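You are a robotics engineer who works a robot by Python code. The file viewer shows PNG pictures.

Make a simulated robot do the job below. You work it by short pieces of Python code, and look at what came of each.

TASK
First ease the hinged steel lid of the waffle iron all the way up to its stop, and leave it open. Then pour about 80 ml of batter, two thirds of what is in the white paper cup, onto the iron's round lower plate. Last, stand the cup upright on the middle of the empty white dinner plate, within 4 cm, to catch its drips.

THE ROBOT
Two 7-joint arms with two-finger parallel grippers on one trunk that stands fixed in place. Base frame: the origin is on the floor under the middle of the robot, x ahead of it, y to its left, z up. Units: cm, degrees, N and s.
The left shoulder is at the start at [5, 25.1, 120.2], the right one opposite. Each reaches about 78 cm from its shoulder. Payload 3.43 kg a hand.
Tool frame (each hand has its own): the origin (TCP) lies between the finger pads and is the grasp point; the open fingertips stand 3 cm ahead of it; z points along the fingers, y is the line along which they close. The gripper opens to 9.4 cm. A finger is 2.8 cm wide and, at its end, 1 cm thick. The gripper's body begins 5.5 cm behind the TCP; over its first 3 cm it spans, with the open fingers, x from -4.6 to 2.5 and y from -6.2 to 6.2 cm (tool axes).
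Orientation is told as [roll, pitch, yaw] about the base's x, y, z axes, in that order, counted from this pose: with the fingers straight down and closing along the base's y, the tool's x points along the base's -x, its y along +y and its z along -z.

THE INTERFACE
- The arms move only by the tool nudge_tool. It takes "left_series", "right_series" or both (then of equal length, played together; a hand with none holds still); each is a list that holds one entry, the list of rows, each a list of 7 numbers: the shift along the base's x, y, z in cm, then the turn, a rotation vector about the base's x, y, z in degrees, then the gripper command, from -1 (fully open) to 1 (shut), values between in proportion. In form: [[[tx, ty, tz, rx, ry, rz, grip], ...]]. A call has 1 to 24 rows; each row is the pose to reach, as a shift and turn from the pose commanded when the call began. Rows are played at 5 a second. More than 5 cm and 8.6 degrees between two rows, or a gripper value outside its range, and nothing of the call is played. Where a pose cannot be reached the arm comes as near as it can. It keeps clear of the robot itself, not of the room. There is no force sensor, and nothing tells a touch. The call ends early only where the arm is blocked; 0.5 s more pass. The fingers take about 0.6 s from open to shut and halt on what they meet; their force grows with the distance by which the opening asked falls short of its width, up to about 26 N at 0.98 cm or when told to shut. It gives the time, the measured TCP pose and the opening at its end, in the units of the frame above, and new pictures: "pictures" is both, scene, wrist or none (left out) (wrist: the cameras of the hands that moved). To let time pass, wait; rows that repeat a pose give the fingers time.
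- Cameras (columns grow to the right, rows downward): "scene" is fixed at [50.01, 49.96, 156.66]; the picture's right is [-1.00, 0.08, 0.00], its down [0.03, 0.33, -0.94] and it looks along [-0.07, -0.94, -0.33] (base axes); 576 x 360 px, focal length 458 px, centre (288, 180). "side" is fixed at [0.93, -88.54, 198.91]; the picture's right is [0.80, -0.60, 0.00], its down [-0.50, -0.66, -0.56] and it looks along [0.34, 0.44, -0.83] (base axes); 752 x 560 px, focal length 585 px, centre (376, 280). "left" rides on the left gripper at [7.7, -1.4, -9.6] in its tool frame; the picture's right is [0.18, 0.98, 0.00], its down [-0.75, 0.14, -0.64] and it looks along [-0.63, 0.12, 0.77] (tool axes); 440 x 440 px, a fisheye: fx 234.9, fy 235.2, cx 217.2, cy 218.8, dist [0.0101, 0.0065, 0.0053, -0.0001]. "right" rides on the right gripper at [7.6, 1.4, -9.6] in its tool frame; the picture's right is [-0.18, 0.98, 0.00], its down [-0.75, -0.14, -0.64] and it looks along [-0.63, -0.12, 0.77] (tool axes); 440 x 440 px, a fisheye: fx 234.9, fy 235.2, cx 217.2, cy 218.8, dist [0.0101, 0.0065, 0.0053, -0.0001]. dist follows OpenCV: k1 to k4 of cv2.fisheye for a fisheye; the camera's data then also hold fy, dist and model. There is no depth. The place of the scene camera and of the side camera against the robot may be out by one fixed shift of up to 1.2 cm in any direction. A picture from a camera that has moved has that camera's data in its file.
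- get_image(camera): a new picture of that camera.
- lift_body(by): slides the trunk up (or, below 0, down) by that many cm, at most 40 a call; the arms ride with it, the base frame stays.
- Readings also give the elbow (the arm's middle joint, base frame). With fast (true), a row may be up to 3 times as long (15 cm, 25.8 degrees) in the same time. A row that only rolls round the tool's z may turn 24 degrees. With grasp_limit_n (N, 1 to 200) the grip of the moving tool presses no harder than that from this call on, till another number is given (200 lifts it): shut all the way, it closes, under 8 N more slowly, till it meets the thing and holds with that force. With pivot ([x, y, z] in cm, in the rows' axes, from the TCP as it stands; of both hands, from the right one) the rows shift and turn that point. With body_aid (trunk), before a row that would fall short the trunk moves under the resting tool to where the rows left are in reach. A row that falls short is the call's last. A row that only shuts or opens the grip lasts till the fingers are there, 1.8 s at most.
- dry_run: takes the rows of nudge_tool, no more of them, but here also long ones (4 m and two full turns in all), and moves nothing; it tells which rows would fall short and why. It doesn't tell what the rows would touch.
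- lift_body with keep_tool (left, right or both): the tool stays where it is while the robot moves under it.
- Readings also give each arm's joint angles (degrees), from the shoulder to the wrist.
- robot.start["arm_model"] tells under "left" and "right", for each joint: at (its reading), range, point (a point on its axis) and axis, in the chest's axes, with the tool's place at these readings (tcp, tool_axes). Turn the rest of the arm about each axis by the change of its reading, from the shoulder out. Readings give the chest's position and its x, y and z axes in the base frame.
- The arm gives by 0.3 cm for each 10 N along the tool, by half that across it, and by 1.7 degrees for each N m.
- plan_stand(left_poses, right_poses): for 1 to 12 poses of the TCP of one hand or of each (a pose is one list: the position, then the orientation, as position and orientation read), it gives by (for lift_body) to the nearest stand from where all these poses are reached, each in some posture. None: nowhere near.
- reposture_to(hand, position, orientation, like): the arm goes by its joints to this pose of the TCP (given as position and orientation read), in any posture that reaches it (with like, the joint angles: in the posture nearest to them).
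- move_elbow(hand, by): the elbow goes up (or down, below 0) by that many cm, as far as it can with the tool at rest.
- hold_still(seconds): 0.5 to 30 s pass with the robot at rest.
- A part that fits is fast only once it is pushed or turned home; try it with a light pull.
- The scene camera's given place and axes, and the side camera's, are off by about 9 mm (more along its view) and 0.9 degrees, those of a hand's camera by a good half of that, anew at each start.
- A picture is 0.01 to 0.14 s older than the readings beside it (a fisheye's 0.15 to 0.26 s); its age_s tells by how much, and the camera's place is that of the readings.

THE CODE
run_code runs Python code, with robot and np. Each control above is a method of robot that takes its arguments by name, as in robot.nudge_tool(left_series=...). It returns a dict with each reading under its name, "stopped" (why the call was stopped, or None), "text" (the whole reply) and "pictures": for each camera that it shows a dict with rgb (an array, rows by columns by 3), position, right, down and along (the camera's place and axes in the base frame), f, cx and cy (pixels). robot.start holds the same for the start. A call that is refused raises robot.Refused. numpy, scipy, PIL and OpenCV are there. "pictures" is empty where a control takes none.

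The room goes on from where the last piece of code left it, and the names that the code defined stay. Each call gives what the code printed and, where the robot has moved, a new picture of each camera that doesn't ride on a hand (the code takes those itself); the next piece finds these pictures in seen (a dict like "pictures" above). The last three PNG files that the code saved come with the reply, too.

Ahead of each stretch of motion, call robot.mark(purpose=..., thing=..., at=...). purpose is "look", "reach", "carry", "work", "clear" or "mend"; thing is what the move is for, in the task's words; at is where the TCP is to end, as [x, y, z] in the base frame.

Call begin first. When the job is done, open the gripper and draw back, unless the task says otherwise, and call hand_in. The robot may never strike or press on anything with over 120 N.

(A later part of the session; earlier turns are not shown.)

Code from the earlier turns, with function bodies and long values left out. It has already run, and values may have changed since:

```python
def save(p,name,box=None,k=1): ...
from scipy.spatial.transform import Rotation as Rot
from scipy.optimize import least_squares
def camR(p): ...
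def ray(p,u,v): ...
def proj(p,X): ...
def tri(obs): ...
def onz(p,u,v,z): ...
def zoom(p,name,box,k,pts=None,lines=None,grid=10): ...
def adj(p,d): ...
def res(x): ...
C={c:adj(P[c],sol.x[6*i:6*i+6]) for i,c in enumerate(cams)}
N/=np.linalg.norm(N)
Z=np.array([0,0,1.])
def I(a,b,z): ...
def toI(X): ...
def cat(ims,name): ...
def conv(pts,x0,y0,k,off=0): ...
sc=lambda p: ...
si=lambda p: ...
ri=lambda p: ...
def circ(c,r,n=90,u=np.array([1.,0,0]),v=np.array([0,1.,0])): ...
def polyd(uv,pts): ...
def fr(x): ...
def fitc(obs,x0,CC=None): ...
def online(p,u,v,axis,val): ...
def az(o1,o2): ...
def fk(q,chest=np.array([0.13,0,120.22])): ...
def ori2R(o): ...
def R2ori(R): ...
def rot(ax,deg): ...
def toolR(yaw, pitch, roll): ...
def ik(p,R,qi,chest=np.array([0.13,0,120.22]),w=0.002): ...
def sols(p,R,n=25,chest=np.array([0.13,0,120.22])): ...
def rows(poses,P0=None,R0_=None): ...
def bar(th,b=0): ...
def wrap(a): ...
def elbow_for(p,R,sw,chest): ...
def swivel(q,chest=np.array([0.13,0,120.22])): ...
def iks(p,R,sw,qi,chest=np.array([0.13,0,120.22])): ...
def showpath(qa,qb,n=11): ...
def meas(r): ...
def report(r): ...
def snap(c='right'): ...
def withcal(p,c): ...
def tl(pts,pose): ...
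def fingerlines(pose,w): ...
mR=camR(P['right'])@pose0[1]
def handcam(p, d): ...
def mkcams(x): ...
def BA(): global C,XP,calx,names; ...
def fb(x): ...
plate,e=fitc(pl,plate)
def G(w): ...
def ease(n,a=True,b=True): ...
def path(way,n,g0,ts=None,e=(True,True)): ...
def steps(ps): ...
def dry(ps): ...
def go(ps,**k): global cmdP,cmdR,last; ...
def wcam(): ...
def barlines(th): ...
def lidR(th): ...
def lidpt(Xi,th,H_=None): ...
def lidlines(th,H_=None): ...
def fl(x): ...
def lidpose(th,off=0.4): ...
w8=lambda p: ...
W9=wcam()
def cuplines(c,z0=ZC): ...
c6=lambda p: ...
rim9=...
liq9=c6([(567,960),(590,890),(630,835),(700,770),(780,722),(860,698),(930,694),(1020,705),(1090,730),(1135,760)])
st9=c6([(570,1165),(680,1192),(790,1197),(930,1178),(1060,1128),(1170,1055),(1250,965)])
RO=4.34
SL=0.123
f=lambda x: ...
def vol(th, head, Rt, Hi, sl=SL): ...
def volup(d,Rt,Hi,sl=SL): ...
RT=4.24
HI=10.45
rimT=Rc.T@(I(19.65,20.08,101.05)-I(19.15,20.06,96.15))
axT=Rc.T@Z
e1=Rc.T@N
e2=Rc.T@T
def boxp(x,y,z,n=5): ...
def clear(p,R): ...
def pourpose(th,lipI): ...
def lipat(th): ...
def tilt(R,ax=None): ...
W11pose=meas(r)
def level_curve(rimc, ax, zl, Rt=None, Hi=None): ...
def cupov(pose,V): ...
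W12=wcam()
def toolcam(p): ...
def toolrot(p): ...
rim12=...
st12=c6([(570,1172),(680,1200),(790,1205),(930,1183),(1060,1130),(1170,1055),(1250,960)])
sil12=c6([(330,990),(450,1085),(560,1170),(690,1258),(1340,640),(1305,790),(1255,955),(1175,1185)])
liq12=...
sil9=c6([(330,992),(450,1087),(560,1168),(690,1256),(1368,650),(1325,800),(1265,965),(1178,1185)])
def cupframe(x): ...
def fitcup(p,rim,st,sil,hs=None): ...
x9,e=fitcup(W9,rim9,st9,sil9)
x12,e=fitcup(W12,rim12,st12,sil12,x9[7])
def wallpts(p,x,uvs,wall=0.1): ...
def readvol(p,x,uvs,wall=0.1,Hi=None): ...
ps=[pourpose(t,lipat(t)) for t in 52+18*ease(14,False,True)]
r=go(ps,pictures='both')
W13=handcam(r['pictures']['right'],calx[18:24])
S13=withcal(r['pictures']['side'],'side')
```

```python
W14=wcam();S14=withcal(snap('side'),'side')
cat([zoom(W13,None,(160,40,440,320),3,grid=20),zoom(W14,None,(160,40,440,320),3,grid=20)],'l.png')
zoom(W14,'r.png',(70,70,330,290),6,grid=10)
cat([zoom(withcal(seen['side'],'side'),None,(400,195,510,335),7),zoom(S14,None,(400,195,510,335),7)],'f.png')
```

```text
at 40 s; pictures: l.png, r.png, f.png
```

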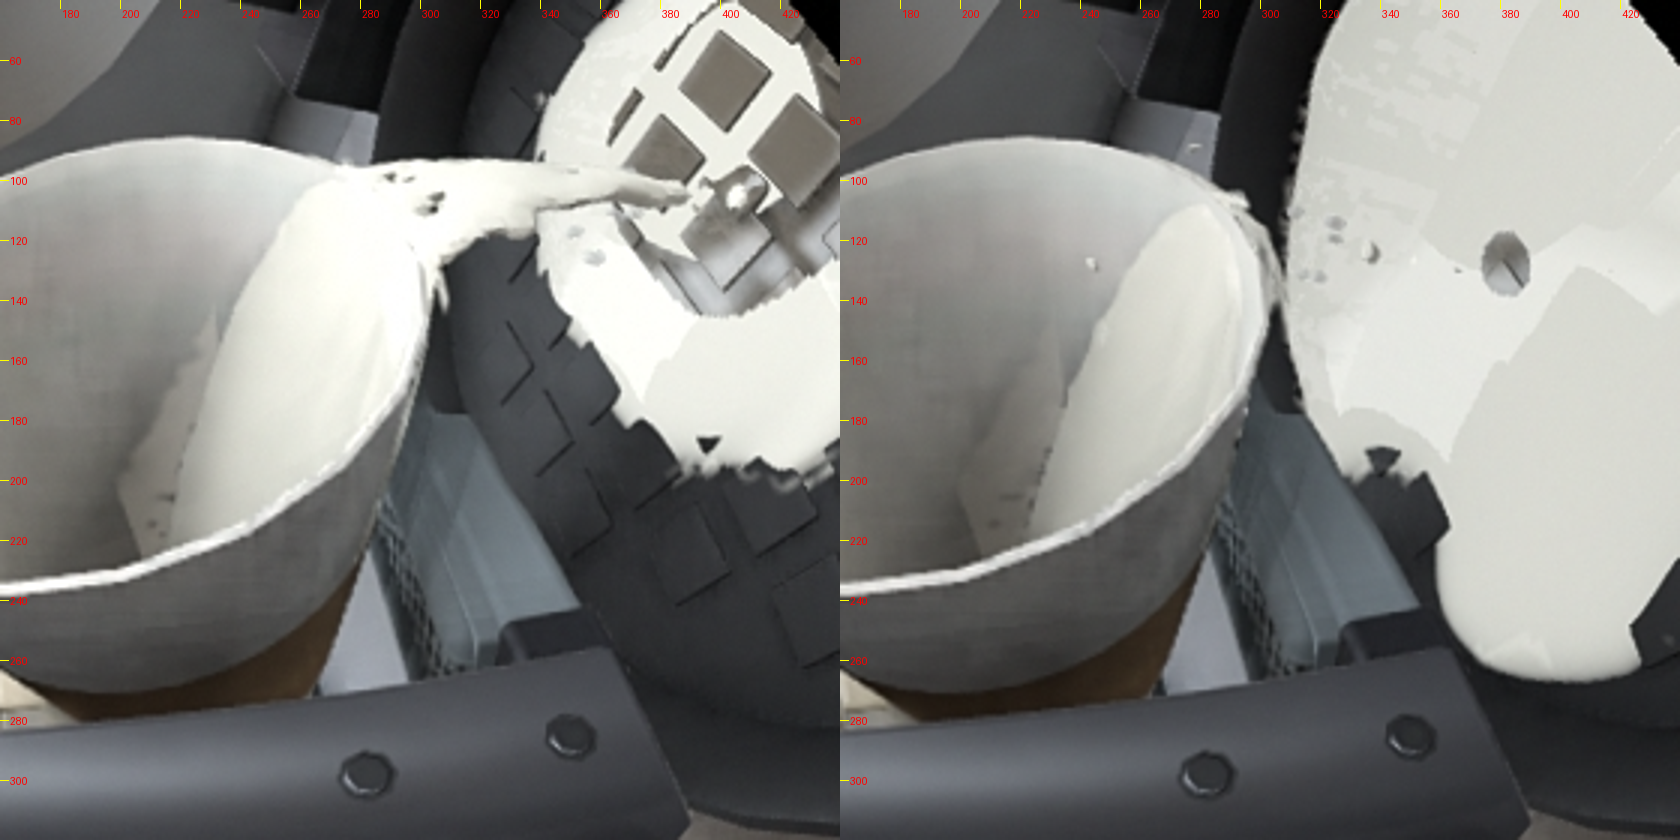

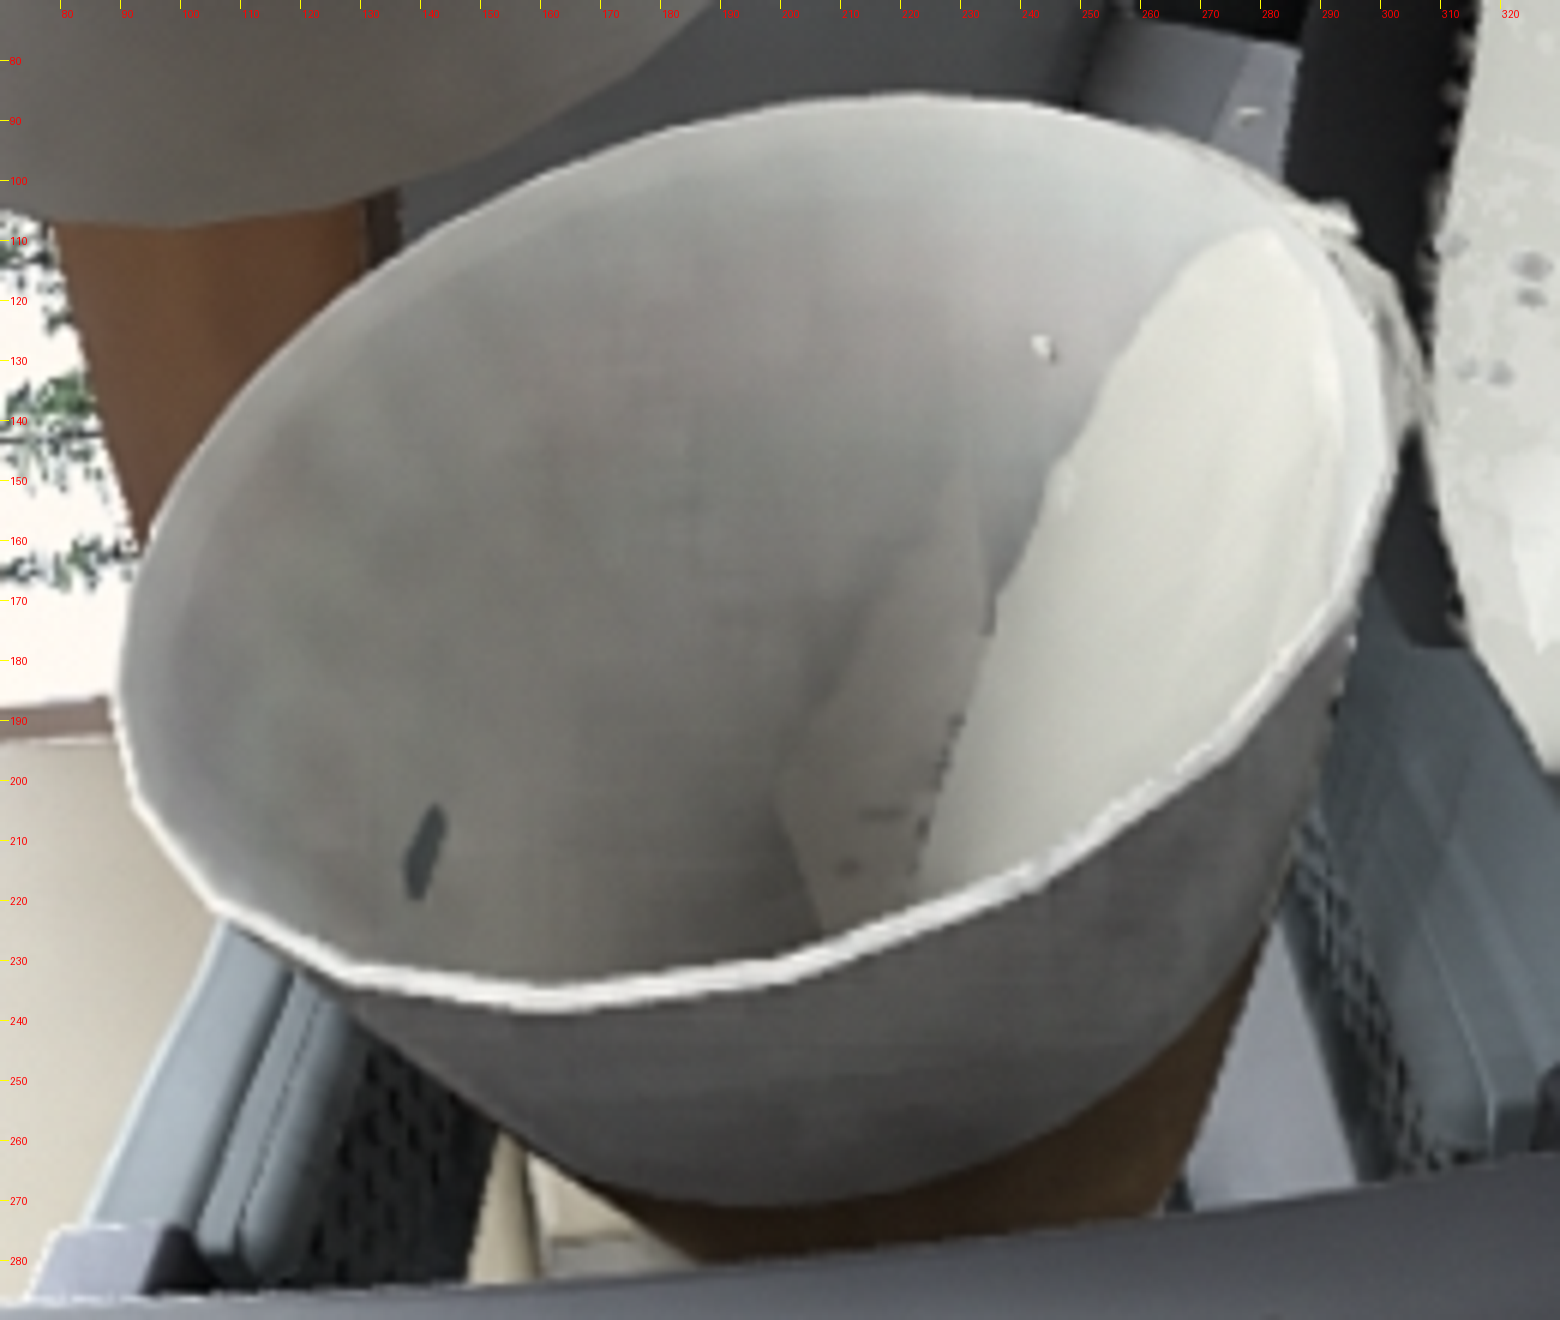

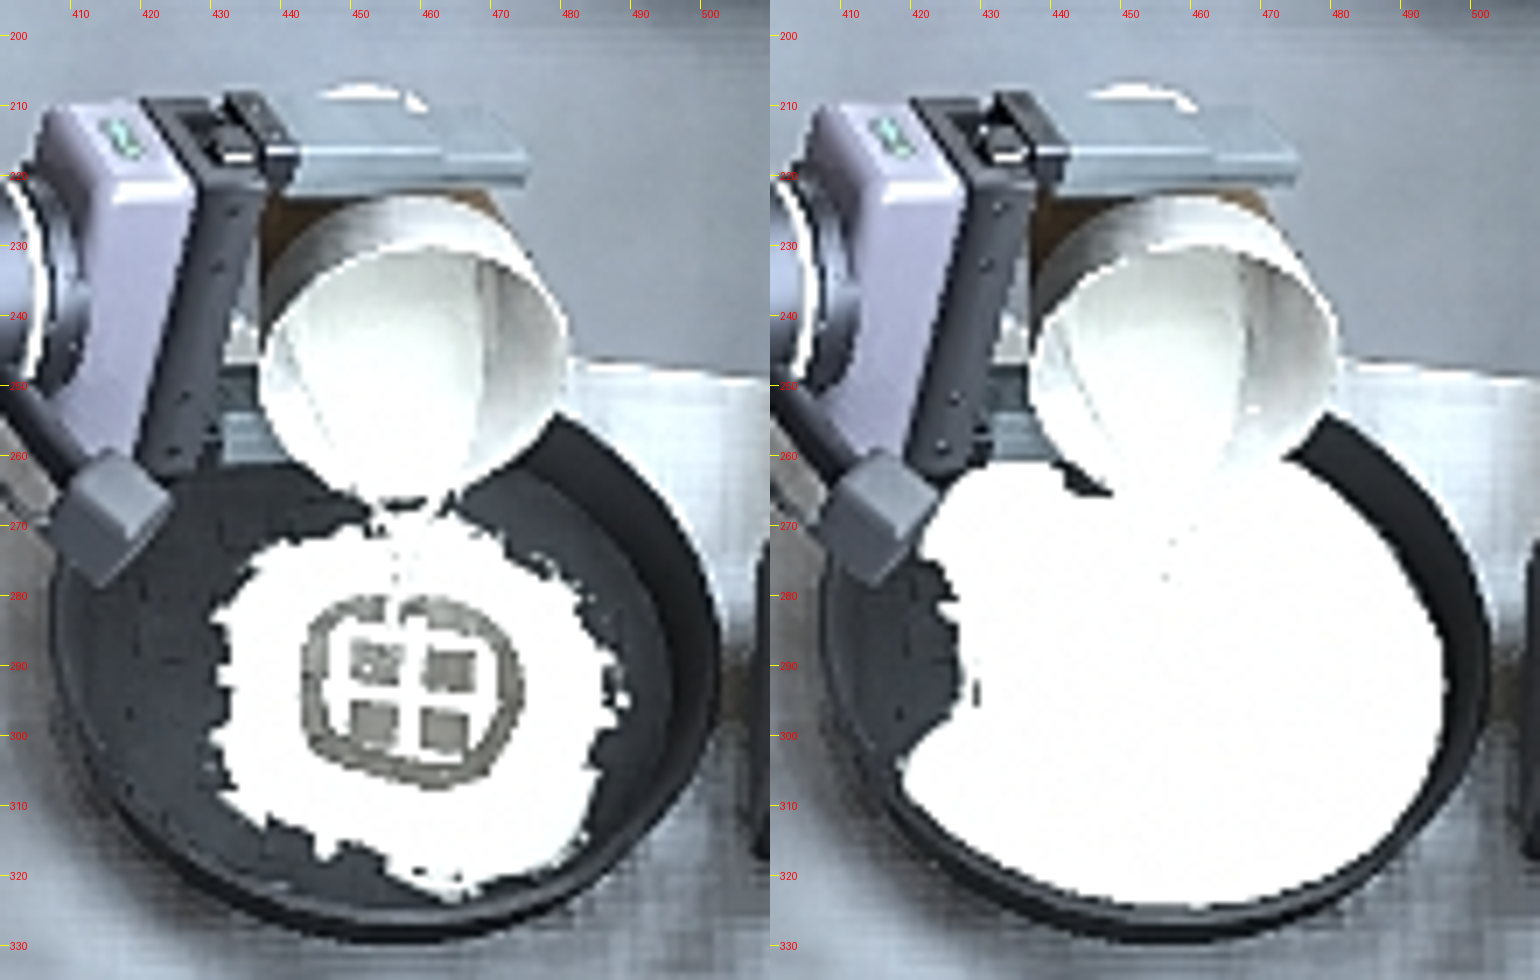

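```python
liq14=c6([(917,885),(935,800),(958,722),(990,635),(1020,550),(1060,455),(1120,355),(1180,275),(1230,238)])
def read2(p,x,uvs,wall=0.1):
    Rt=toolrot(p);c,ax,u,v=cupframe(x);th=tilt(Rt,ax)
    X=wallpts(p,x,uvs,wall);z=((X-c)@Rt.T)[:,2]
    hd=z+(RO-wall)*np.sin(np.radians(th))
    print('tilt',round(th,1),'\n depth',(X-c)@ax,'\n head(undeformed)',hd,'\n V',[round(vol(th,h,RO-wall,HI)) for h in hd])
    # squeezed cup: scale the pour direction by k
    k=x[5];t=np.radians(th);th2=np.arctan(k*np.tan(t));sc_=np.hypot(k*np.sin(t),np.cos(t))
    hd2=(z+k*(RO-wall)*np.sin(t))/sc_
    print(' V squeezed',[round(k*vol(np.degrees(th2),h,RO-wall,HI)) for h in hd2],hd2)
read2(W12,x12,liq12);read2(W14,x12,liq14)
W15=wcam()
zoom(W15,'r.png',(160,40,440,320),4,grid=20)
```

```text
tilt 52.2 
 depth [-9.33 -8.62 -7.69 -6.45 -5.29 -4.36 -3.49 -2.89 -2.52 -2.49 -2.66 -2.74] 
 head(undeformed) [-0.9  -0.9  -0.95 -0.99 -1.04 -1.07 -1.09 -1.09 -1.09 -1.14 -1.21 -1.21] 
 V [124, 124, 121, 118, 116, 114, 112, 112, 112, 110, 106, 106]
 V squeezed [117, 117, 114, 112, 109, 107, 106, 106, 106, 103, 99, 100] [-1.09 -1.08 -1.14 -1.18 -1.23 -1.27 -1.29 -1.29 -1.29 -1.33 -1.41 -1.41]
tilt 70.1 
 depth [-9.83 -8.34 -7.08 -5.75 -4.55 -3.29 -2.02 -1.01 -0.46] 
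 head(undeformed) [0.16 0.21 0.21 0.19 0.21 0.22 0.19 0.18 0.17] 
 V [60, 64, 64, 63, 64, 64, 62, 62, 61]
 V squeezed [53, 56, 56, 55, 56, 56, 54, 54, 53] [-0.03  0.03  0.03  0.01  0.03  0.04  0.   -0.01 -0.02]
at 42 s; pictures: r.png
```

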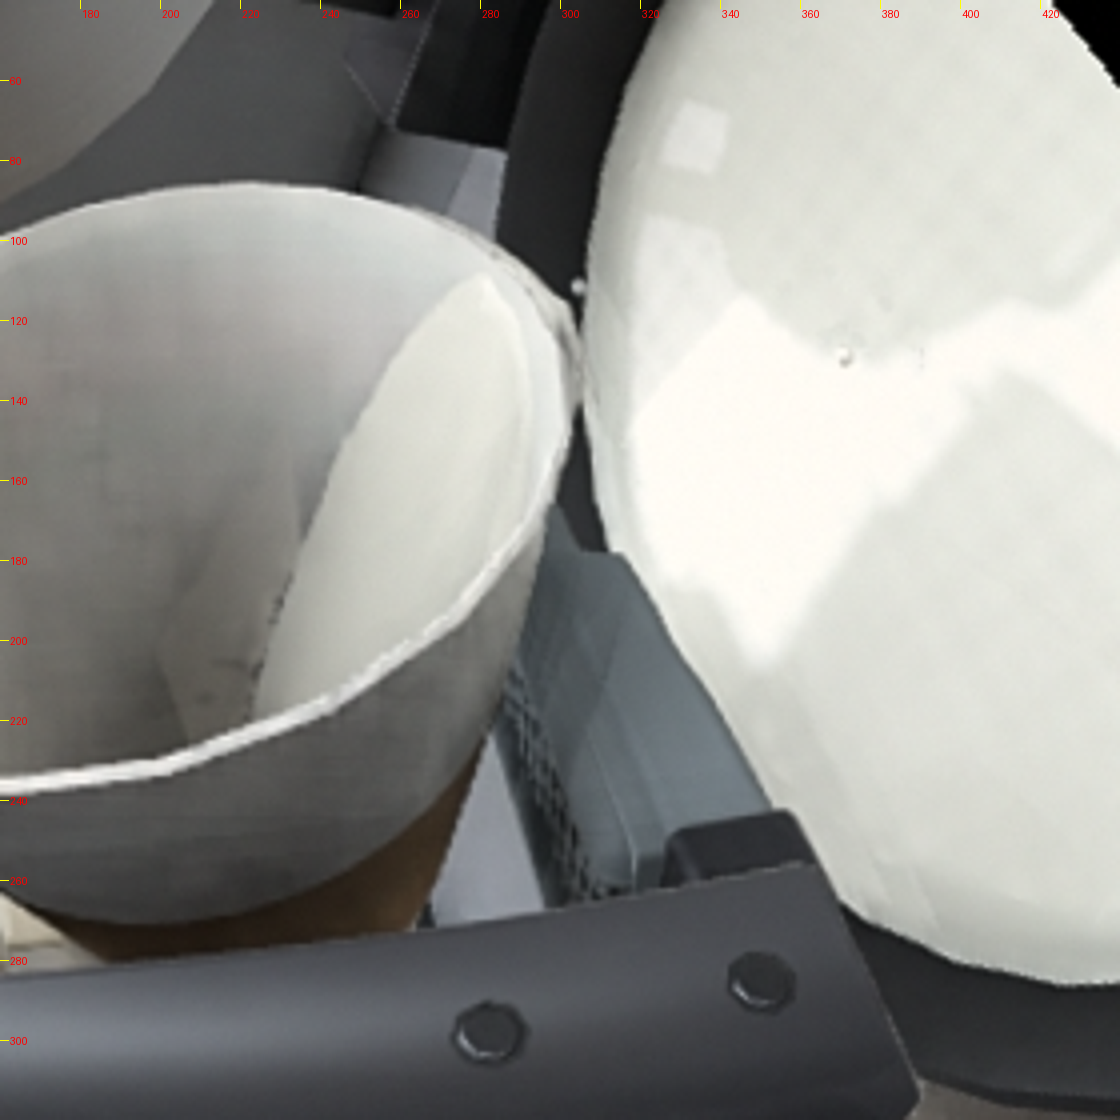

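```python
liq15=np.array(conv([(253,712),(268,630),(292,575),(315,510),(345,440),(390,360),(440,300),(470,278)],160,40,4))
read2(W15,x12,liq15)
r=go([pourpose(t,lipat(t)) for t in 70+3.0*ease(8)])
r=robot.hold_still(seconds=1.5);report(r)
W16=wcam()
zoom(W16,'r.png',(170,70,330,250),7,grid=10)
```

```text
tilt 70.1 
 depth [-9.89 -7.77 -6.45 -5.01 -3.58 -2.04 -0.87 -0.37] 
 head(undeformed) [0.12 0.24 0.15 0.17 0.17 0.15 0.15 0.16] 
 V [58, 66, 60, 61, 61, 60, 60, 60]
 V squeezed [51, 58, 53, 53, 53, 53, 52, 53] [-0.07  0.06 -0.03 -0.02 -0.02 -0.03 -0.04 -0.03]
t 44.4 stopped None tcpI [ 13.85   6.9  107.4 ] err [-0.01 -0.11 -0.03] rot err [-0.19  0.2   0.11] grip 7.47 q [92.8, 65.3, -109.7, 109.7, 3.1, -65.4, -2.4] elbowI [ -5.12 -27.35 120.28] chest [0.07, -0.07, 120.44]
t 46.1 stopped None tcpI [ 13.83   6.95 107.39] err [ 0.01 -0.07 -0.04] rot err [-0.19  0.2   0.11] grip 7.47 q [92.8, 65.2, -109.7, 109.7, 3.1, -65.4, -2.3] elbowI [ -5.52 -27.22 120.48] chest [0.08, -0.06, 120.42]
at 47 s; pictures: scene, side, r.png
```

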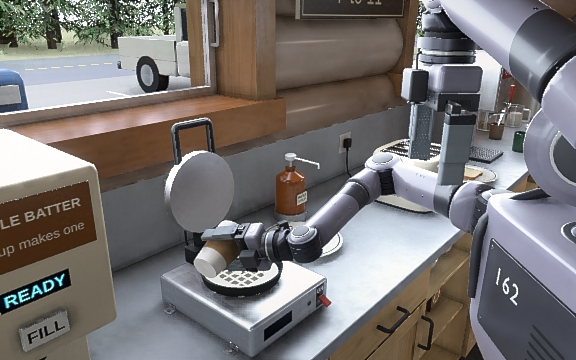

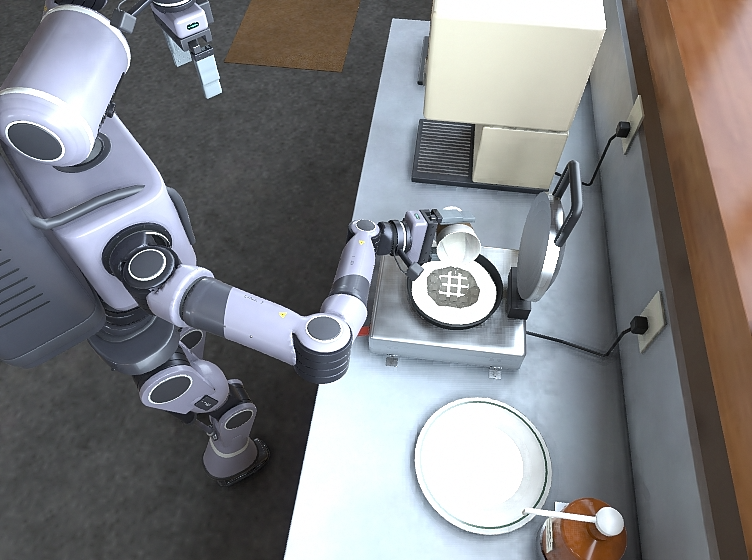

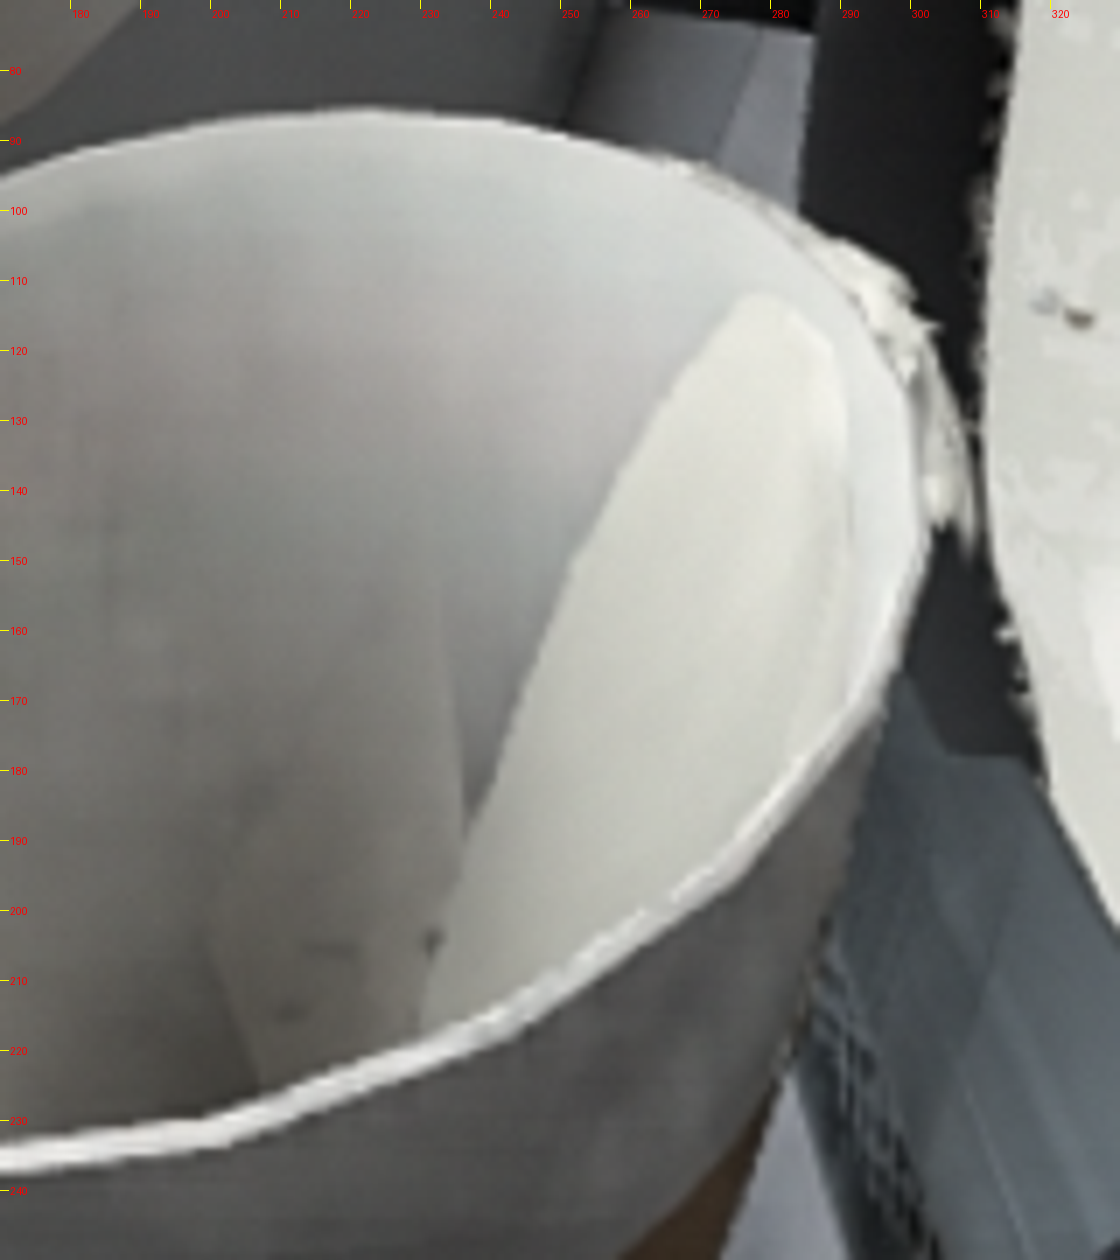

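```python
liq16=np.array(conv([(418,1020),(440,935),(470,830),(520,700),(570,570),(630,450),(690,365),(742,300)],170,70,7))
read2(W16,x12,liq16)
print(plate,toI(plate[:3]))
for th in (73,60,45,30,15,0):
    p,R,_=pourpose(th,lipat(th));print(th,toI(p),clear(p,R))
zoom(withcal(snap('side'),'side'),'f.png',(400,195,510,335),7)
```

```text
tilt 73.0 
 depth [-9.67 -8.33 -6.81 -5.08 -3.54 -2.22 -1.28 -0.58] 
 head(undeformed) [0.22 0.22 0.22 0.17 0.18 0.16 0.14 0.16] 
 V [47, 47, 47, 44, 44, 44, 43, 43]
 V squeezed [39, 39, 39, 37, 37, 36, 35, 36] [ 0.04  0.04  0.03 -0.02 -0.01 -0.03 -0.05 -0.03]
[ 35.88 -75.14  91.82  12.45] [ 23.12 -32.56  91.82]
73 [ 13.78   6.99 107.43] (2.3, 12, 0)
60 [ 13.7    7.44 107.23] (2.0, 16, 0)
45 [ 13.67   8.14 108.12] (1.9, 11, 0)
30 [ 13.73   8.05 108.44] (1.8, 11, 0)
15 [ 13.86   7.32 107.9 ] (1.9, 11, 0)
0 [ 14.05   6.21 107.6 ] (1.7, 11, 0)
at 49 s; pictures: f.png
```

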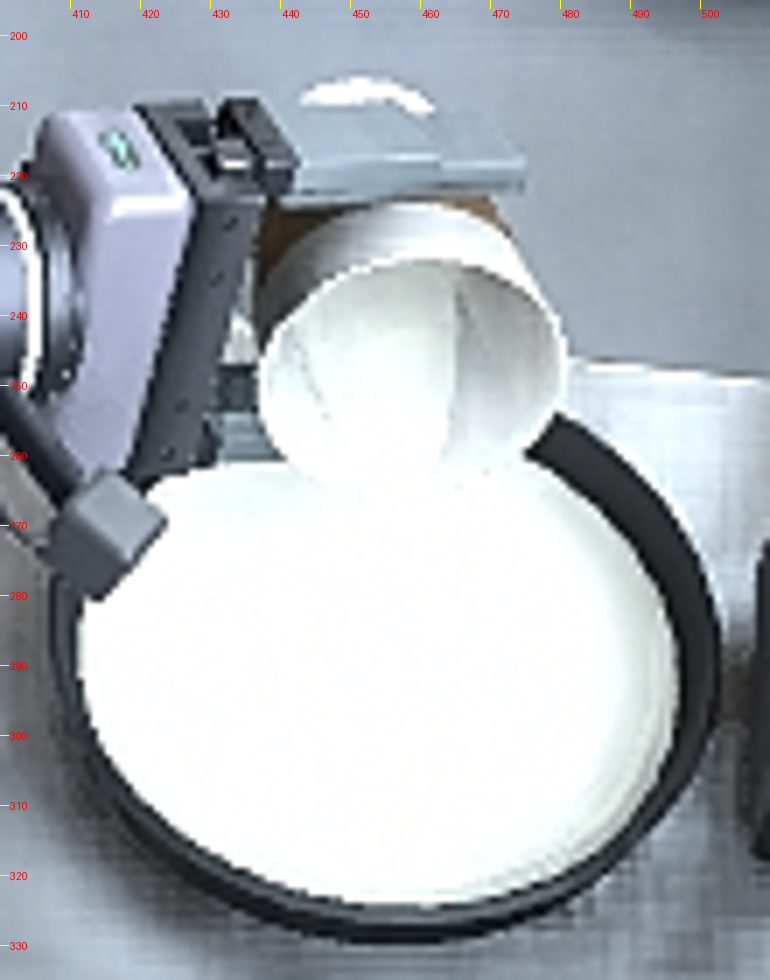

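```python
def backpose(th):
    return pourpose(th,(15.3,float(np.interp(th,[0,30,60,73],[-2.5,-0.8,0.8,1.2])),lipat(th)[2]+0.5*(1-th/73)))
ps=[backpose(t) for t in 73*(1-ease(15))]
print(steps(ps),min(clear(p,R) for p,R,g in ps),toI(ps[-1][0]))
robot.mark(purpose='work',thing='end the pour: turn the paper cup upright',at=[float(x) for x in ps[-1][0]])
r=go(ps)
W17=wcam();W17pose=meas(r)
zoom(W17,'r.png',(70,70,330,290),6,grid=10)
```

```text
(np.float64(0.6772925262650644), np.float64(6.663208915383488)) (1.8, 11, 0) [ 14.05   1.71 108.1 ]
t 52.8 stopped None tcpI [ 14.09   1.71 108.08] err [ 0.02 -0.03 -0.02] rot err [-0.05  0.33  0.19] grip 7.47 q [104.7, 60.1, -122.6, 110.0, 15.3, -87.0, -69.3] elbowI [ -5.11 -25.52 123.57] chest [0.08, -0.08, 120.42]
at 53 s; pictures: scene, side, r.png
```

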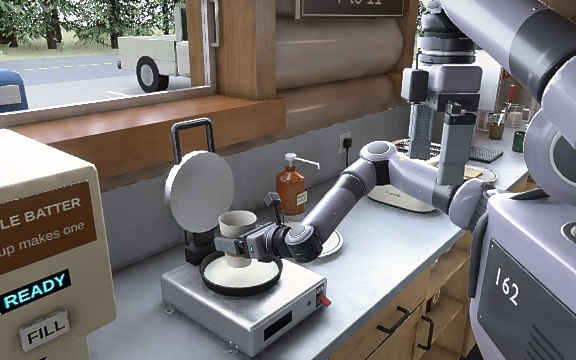

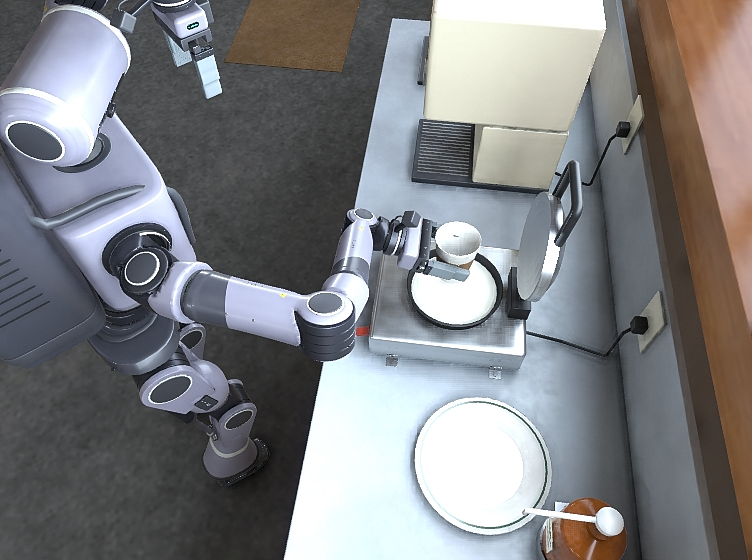

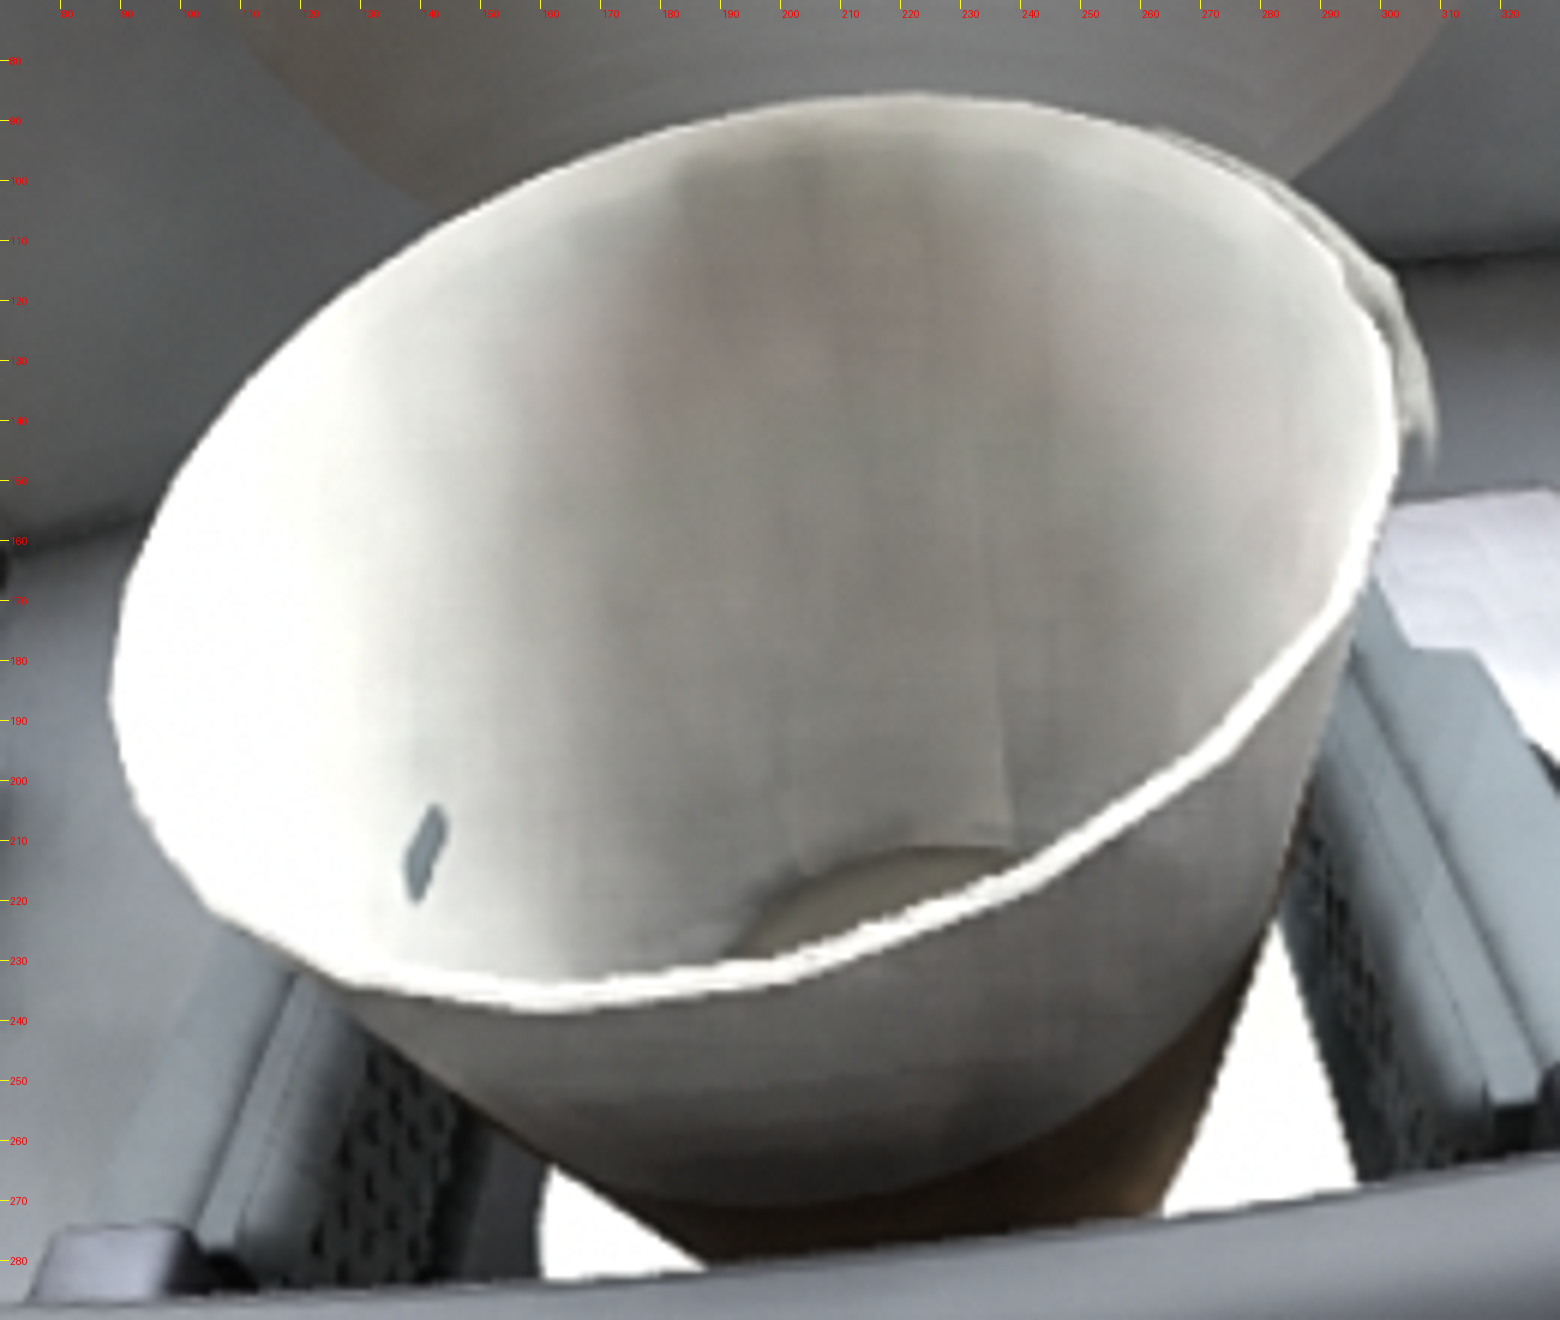

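```python
liq17=c6([(738,945),(770,903),(830,868),(900,848),(960,845),(1015,851)])
d=(wallpts(W17,x12,liq17)-x12[:3])@cupframe(x12)[1];print(d)
dm=-d[2:].mean();print('poured',volup(6.69,RT,HI)-volup(dm,RT,HI),'left',volup(dm,RT,HI))
W18=wcam()
zoom(W18,'r.png',(170,190,270,250),10,grid=10)
# dinner plate: inner flat edge seen in the side picture
inner=conv([(500,240),(560,290),(603,360),(617,440),(603,520),(560,580),(515,612)],400,380,5)
f=lambda x:polyd(proj(C['side'],circ([plate[0],plate[1],x[0]],x[1])),np.array(inner))
s=least_squares(f,[90.5,8]);print(s.x,s.fun)
Sx=withcal(snap('side'),'side')
def enh(p,lo,hi):
    q=dict(p);q['rgb']=np.clip((p['rgb'].astype(float)-lo)*255/(hi-lo),0,255).astype(np.uint8);return q
L=[(circ([plate[0],plate[1],s.x[0]],s.x[1]),(255,0,0)),(circ(plate[:3],plate[3]),(0,255,0))]
cat([zoom(enh(C['scene'],150,255),None,(255,212,350,265),9,lines=L),zoom(enh(C['right'],170,255),None,(30,130,115,215),8,lines=L)],'f.png')
```

```text
[-9.21 -9.05 -9.08 -9.11 -9.13 -9.09]
poured 81.00511510857073 left 39.099931474914285
[91.26  7.51] [ 0.58  0.09 -0.16 -0.65 -0.17 -0.05  0.4 ]
at 53 s; pictures: r.png, f.png
```

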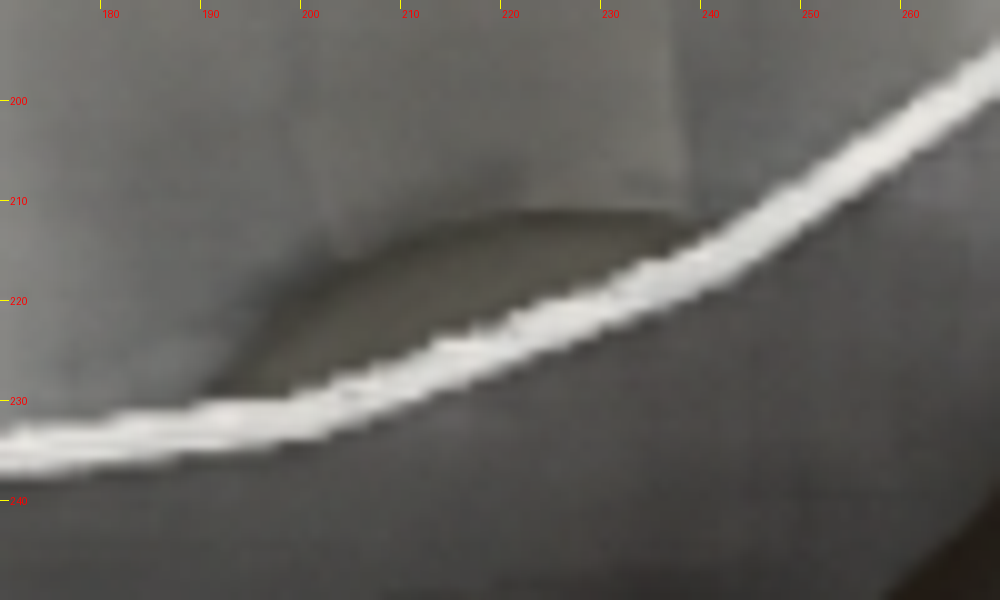

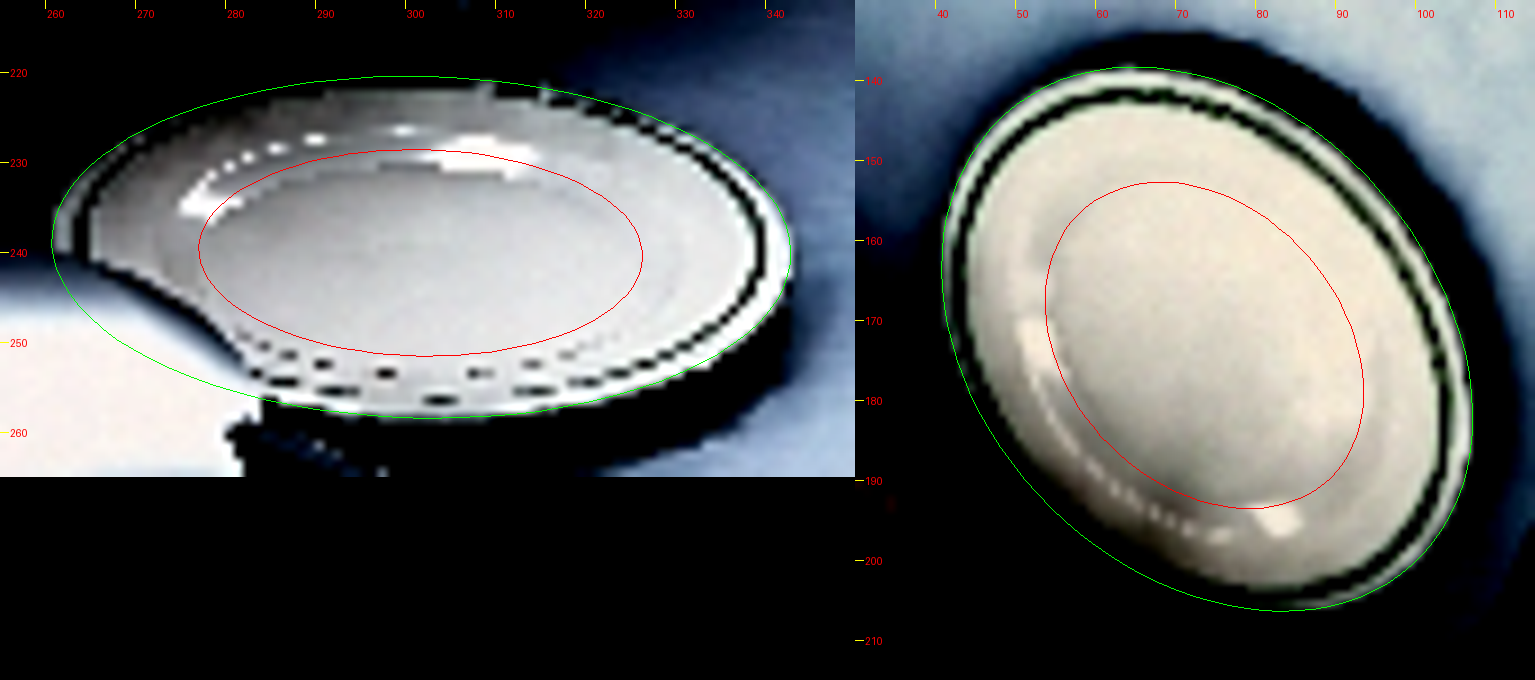

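```python
Rf=toolR(-10,15,0)
pc=toI(plate[:3])
pf=I(pc[0],pc[1],96.57)-0.42*(rot(Z,-10)@N)
pfi=toI(pf)
ps=path([(I(16.5,-12,108.3),toolR(-3,15,0),1),(I(20.8,-26.5,105.5),toolR(-8,15,0),1),(I(pfi[0]-0.1,pfi[1]+0.3,99.6),Rf,1),(pf,Rf,1)],23,1,ts=[0,13,27,37.5,43.5])
print([clear(p,R)[0] for p,R,g in ps],steps(ps))
print([toI(p).round(1).tolist() for p,R,g in ps[-8:]])
t=dry(ps);print(t)
if t.startswith('every') and min(clear(p,R)[0] for p,R,g in ps)>1.5:
    robot.mark(purpose='carry',thing='white paper cup to the middle of the dinner plate',at=[float(x) for x in pf])
    r=go(ps)
    W19=wcam();W19pose=meas(r)
    zoom(W19,'r.png',(0,0,440,320),3,grid=20,lines=[(circ(plate[:3],plate[3]),(0,255,0))])
    L=[(circ(I(pc[0],pc[1],90.5),2.98),(255,0,0)),(circ(I(pc[0],pc[1],101.55),4.34),(255,0,0))]
    cat([zoom(withcal(snap('scene'),'scene'),None,(255,180,365,265),8,lines=L),zoom(withcal(snap('side'),'side'),None,(400,380,570,545),5,lines=L)],'f.png')
```

```text
[3.2, 3.2, 3.3, 3.3, 2.5, 2.3, 2.3, 2.3, 3.0, 5.1, 6.0, 7.5, 8.3, 9.1, 10.0, 10.7, 11.4, 11.7, 11.7, 11.6, 11.5, 11.4, 11.4] (np.float64(3.0894322268495946), np.float64(0.9255395570089981))
[[22.1, -30.5, 102.4], [22.4, -31.6, 101.0], [22.6, -32.1, 99.9], [22.6, -32.3, 98.9], [22.7, -32.4, 98.1], [22.7, -32.5, 97.5], [22.7, -32.5, 97.0], [22.7, -32.5, 96.6]]
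every row is in reach
t 57.8 stopped None tcpI [ 22.82 -32.36  96.8 ] err [0.17 0.02 0.23] rot err [-0.25 -0.17  0.06] grip 7.46 q [92.5, 97.8, -129.5, 90.0, -15.7, -47.3, -52.8] elbowI [-14.94 -41.55 119.03] chest [0.05, -0.03, 120.42]
at 58 s; pictures: scene, side, r.png, f.png
```

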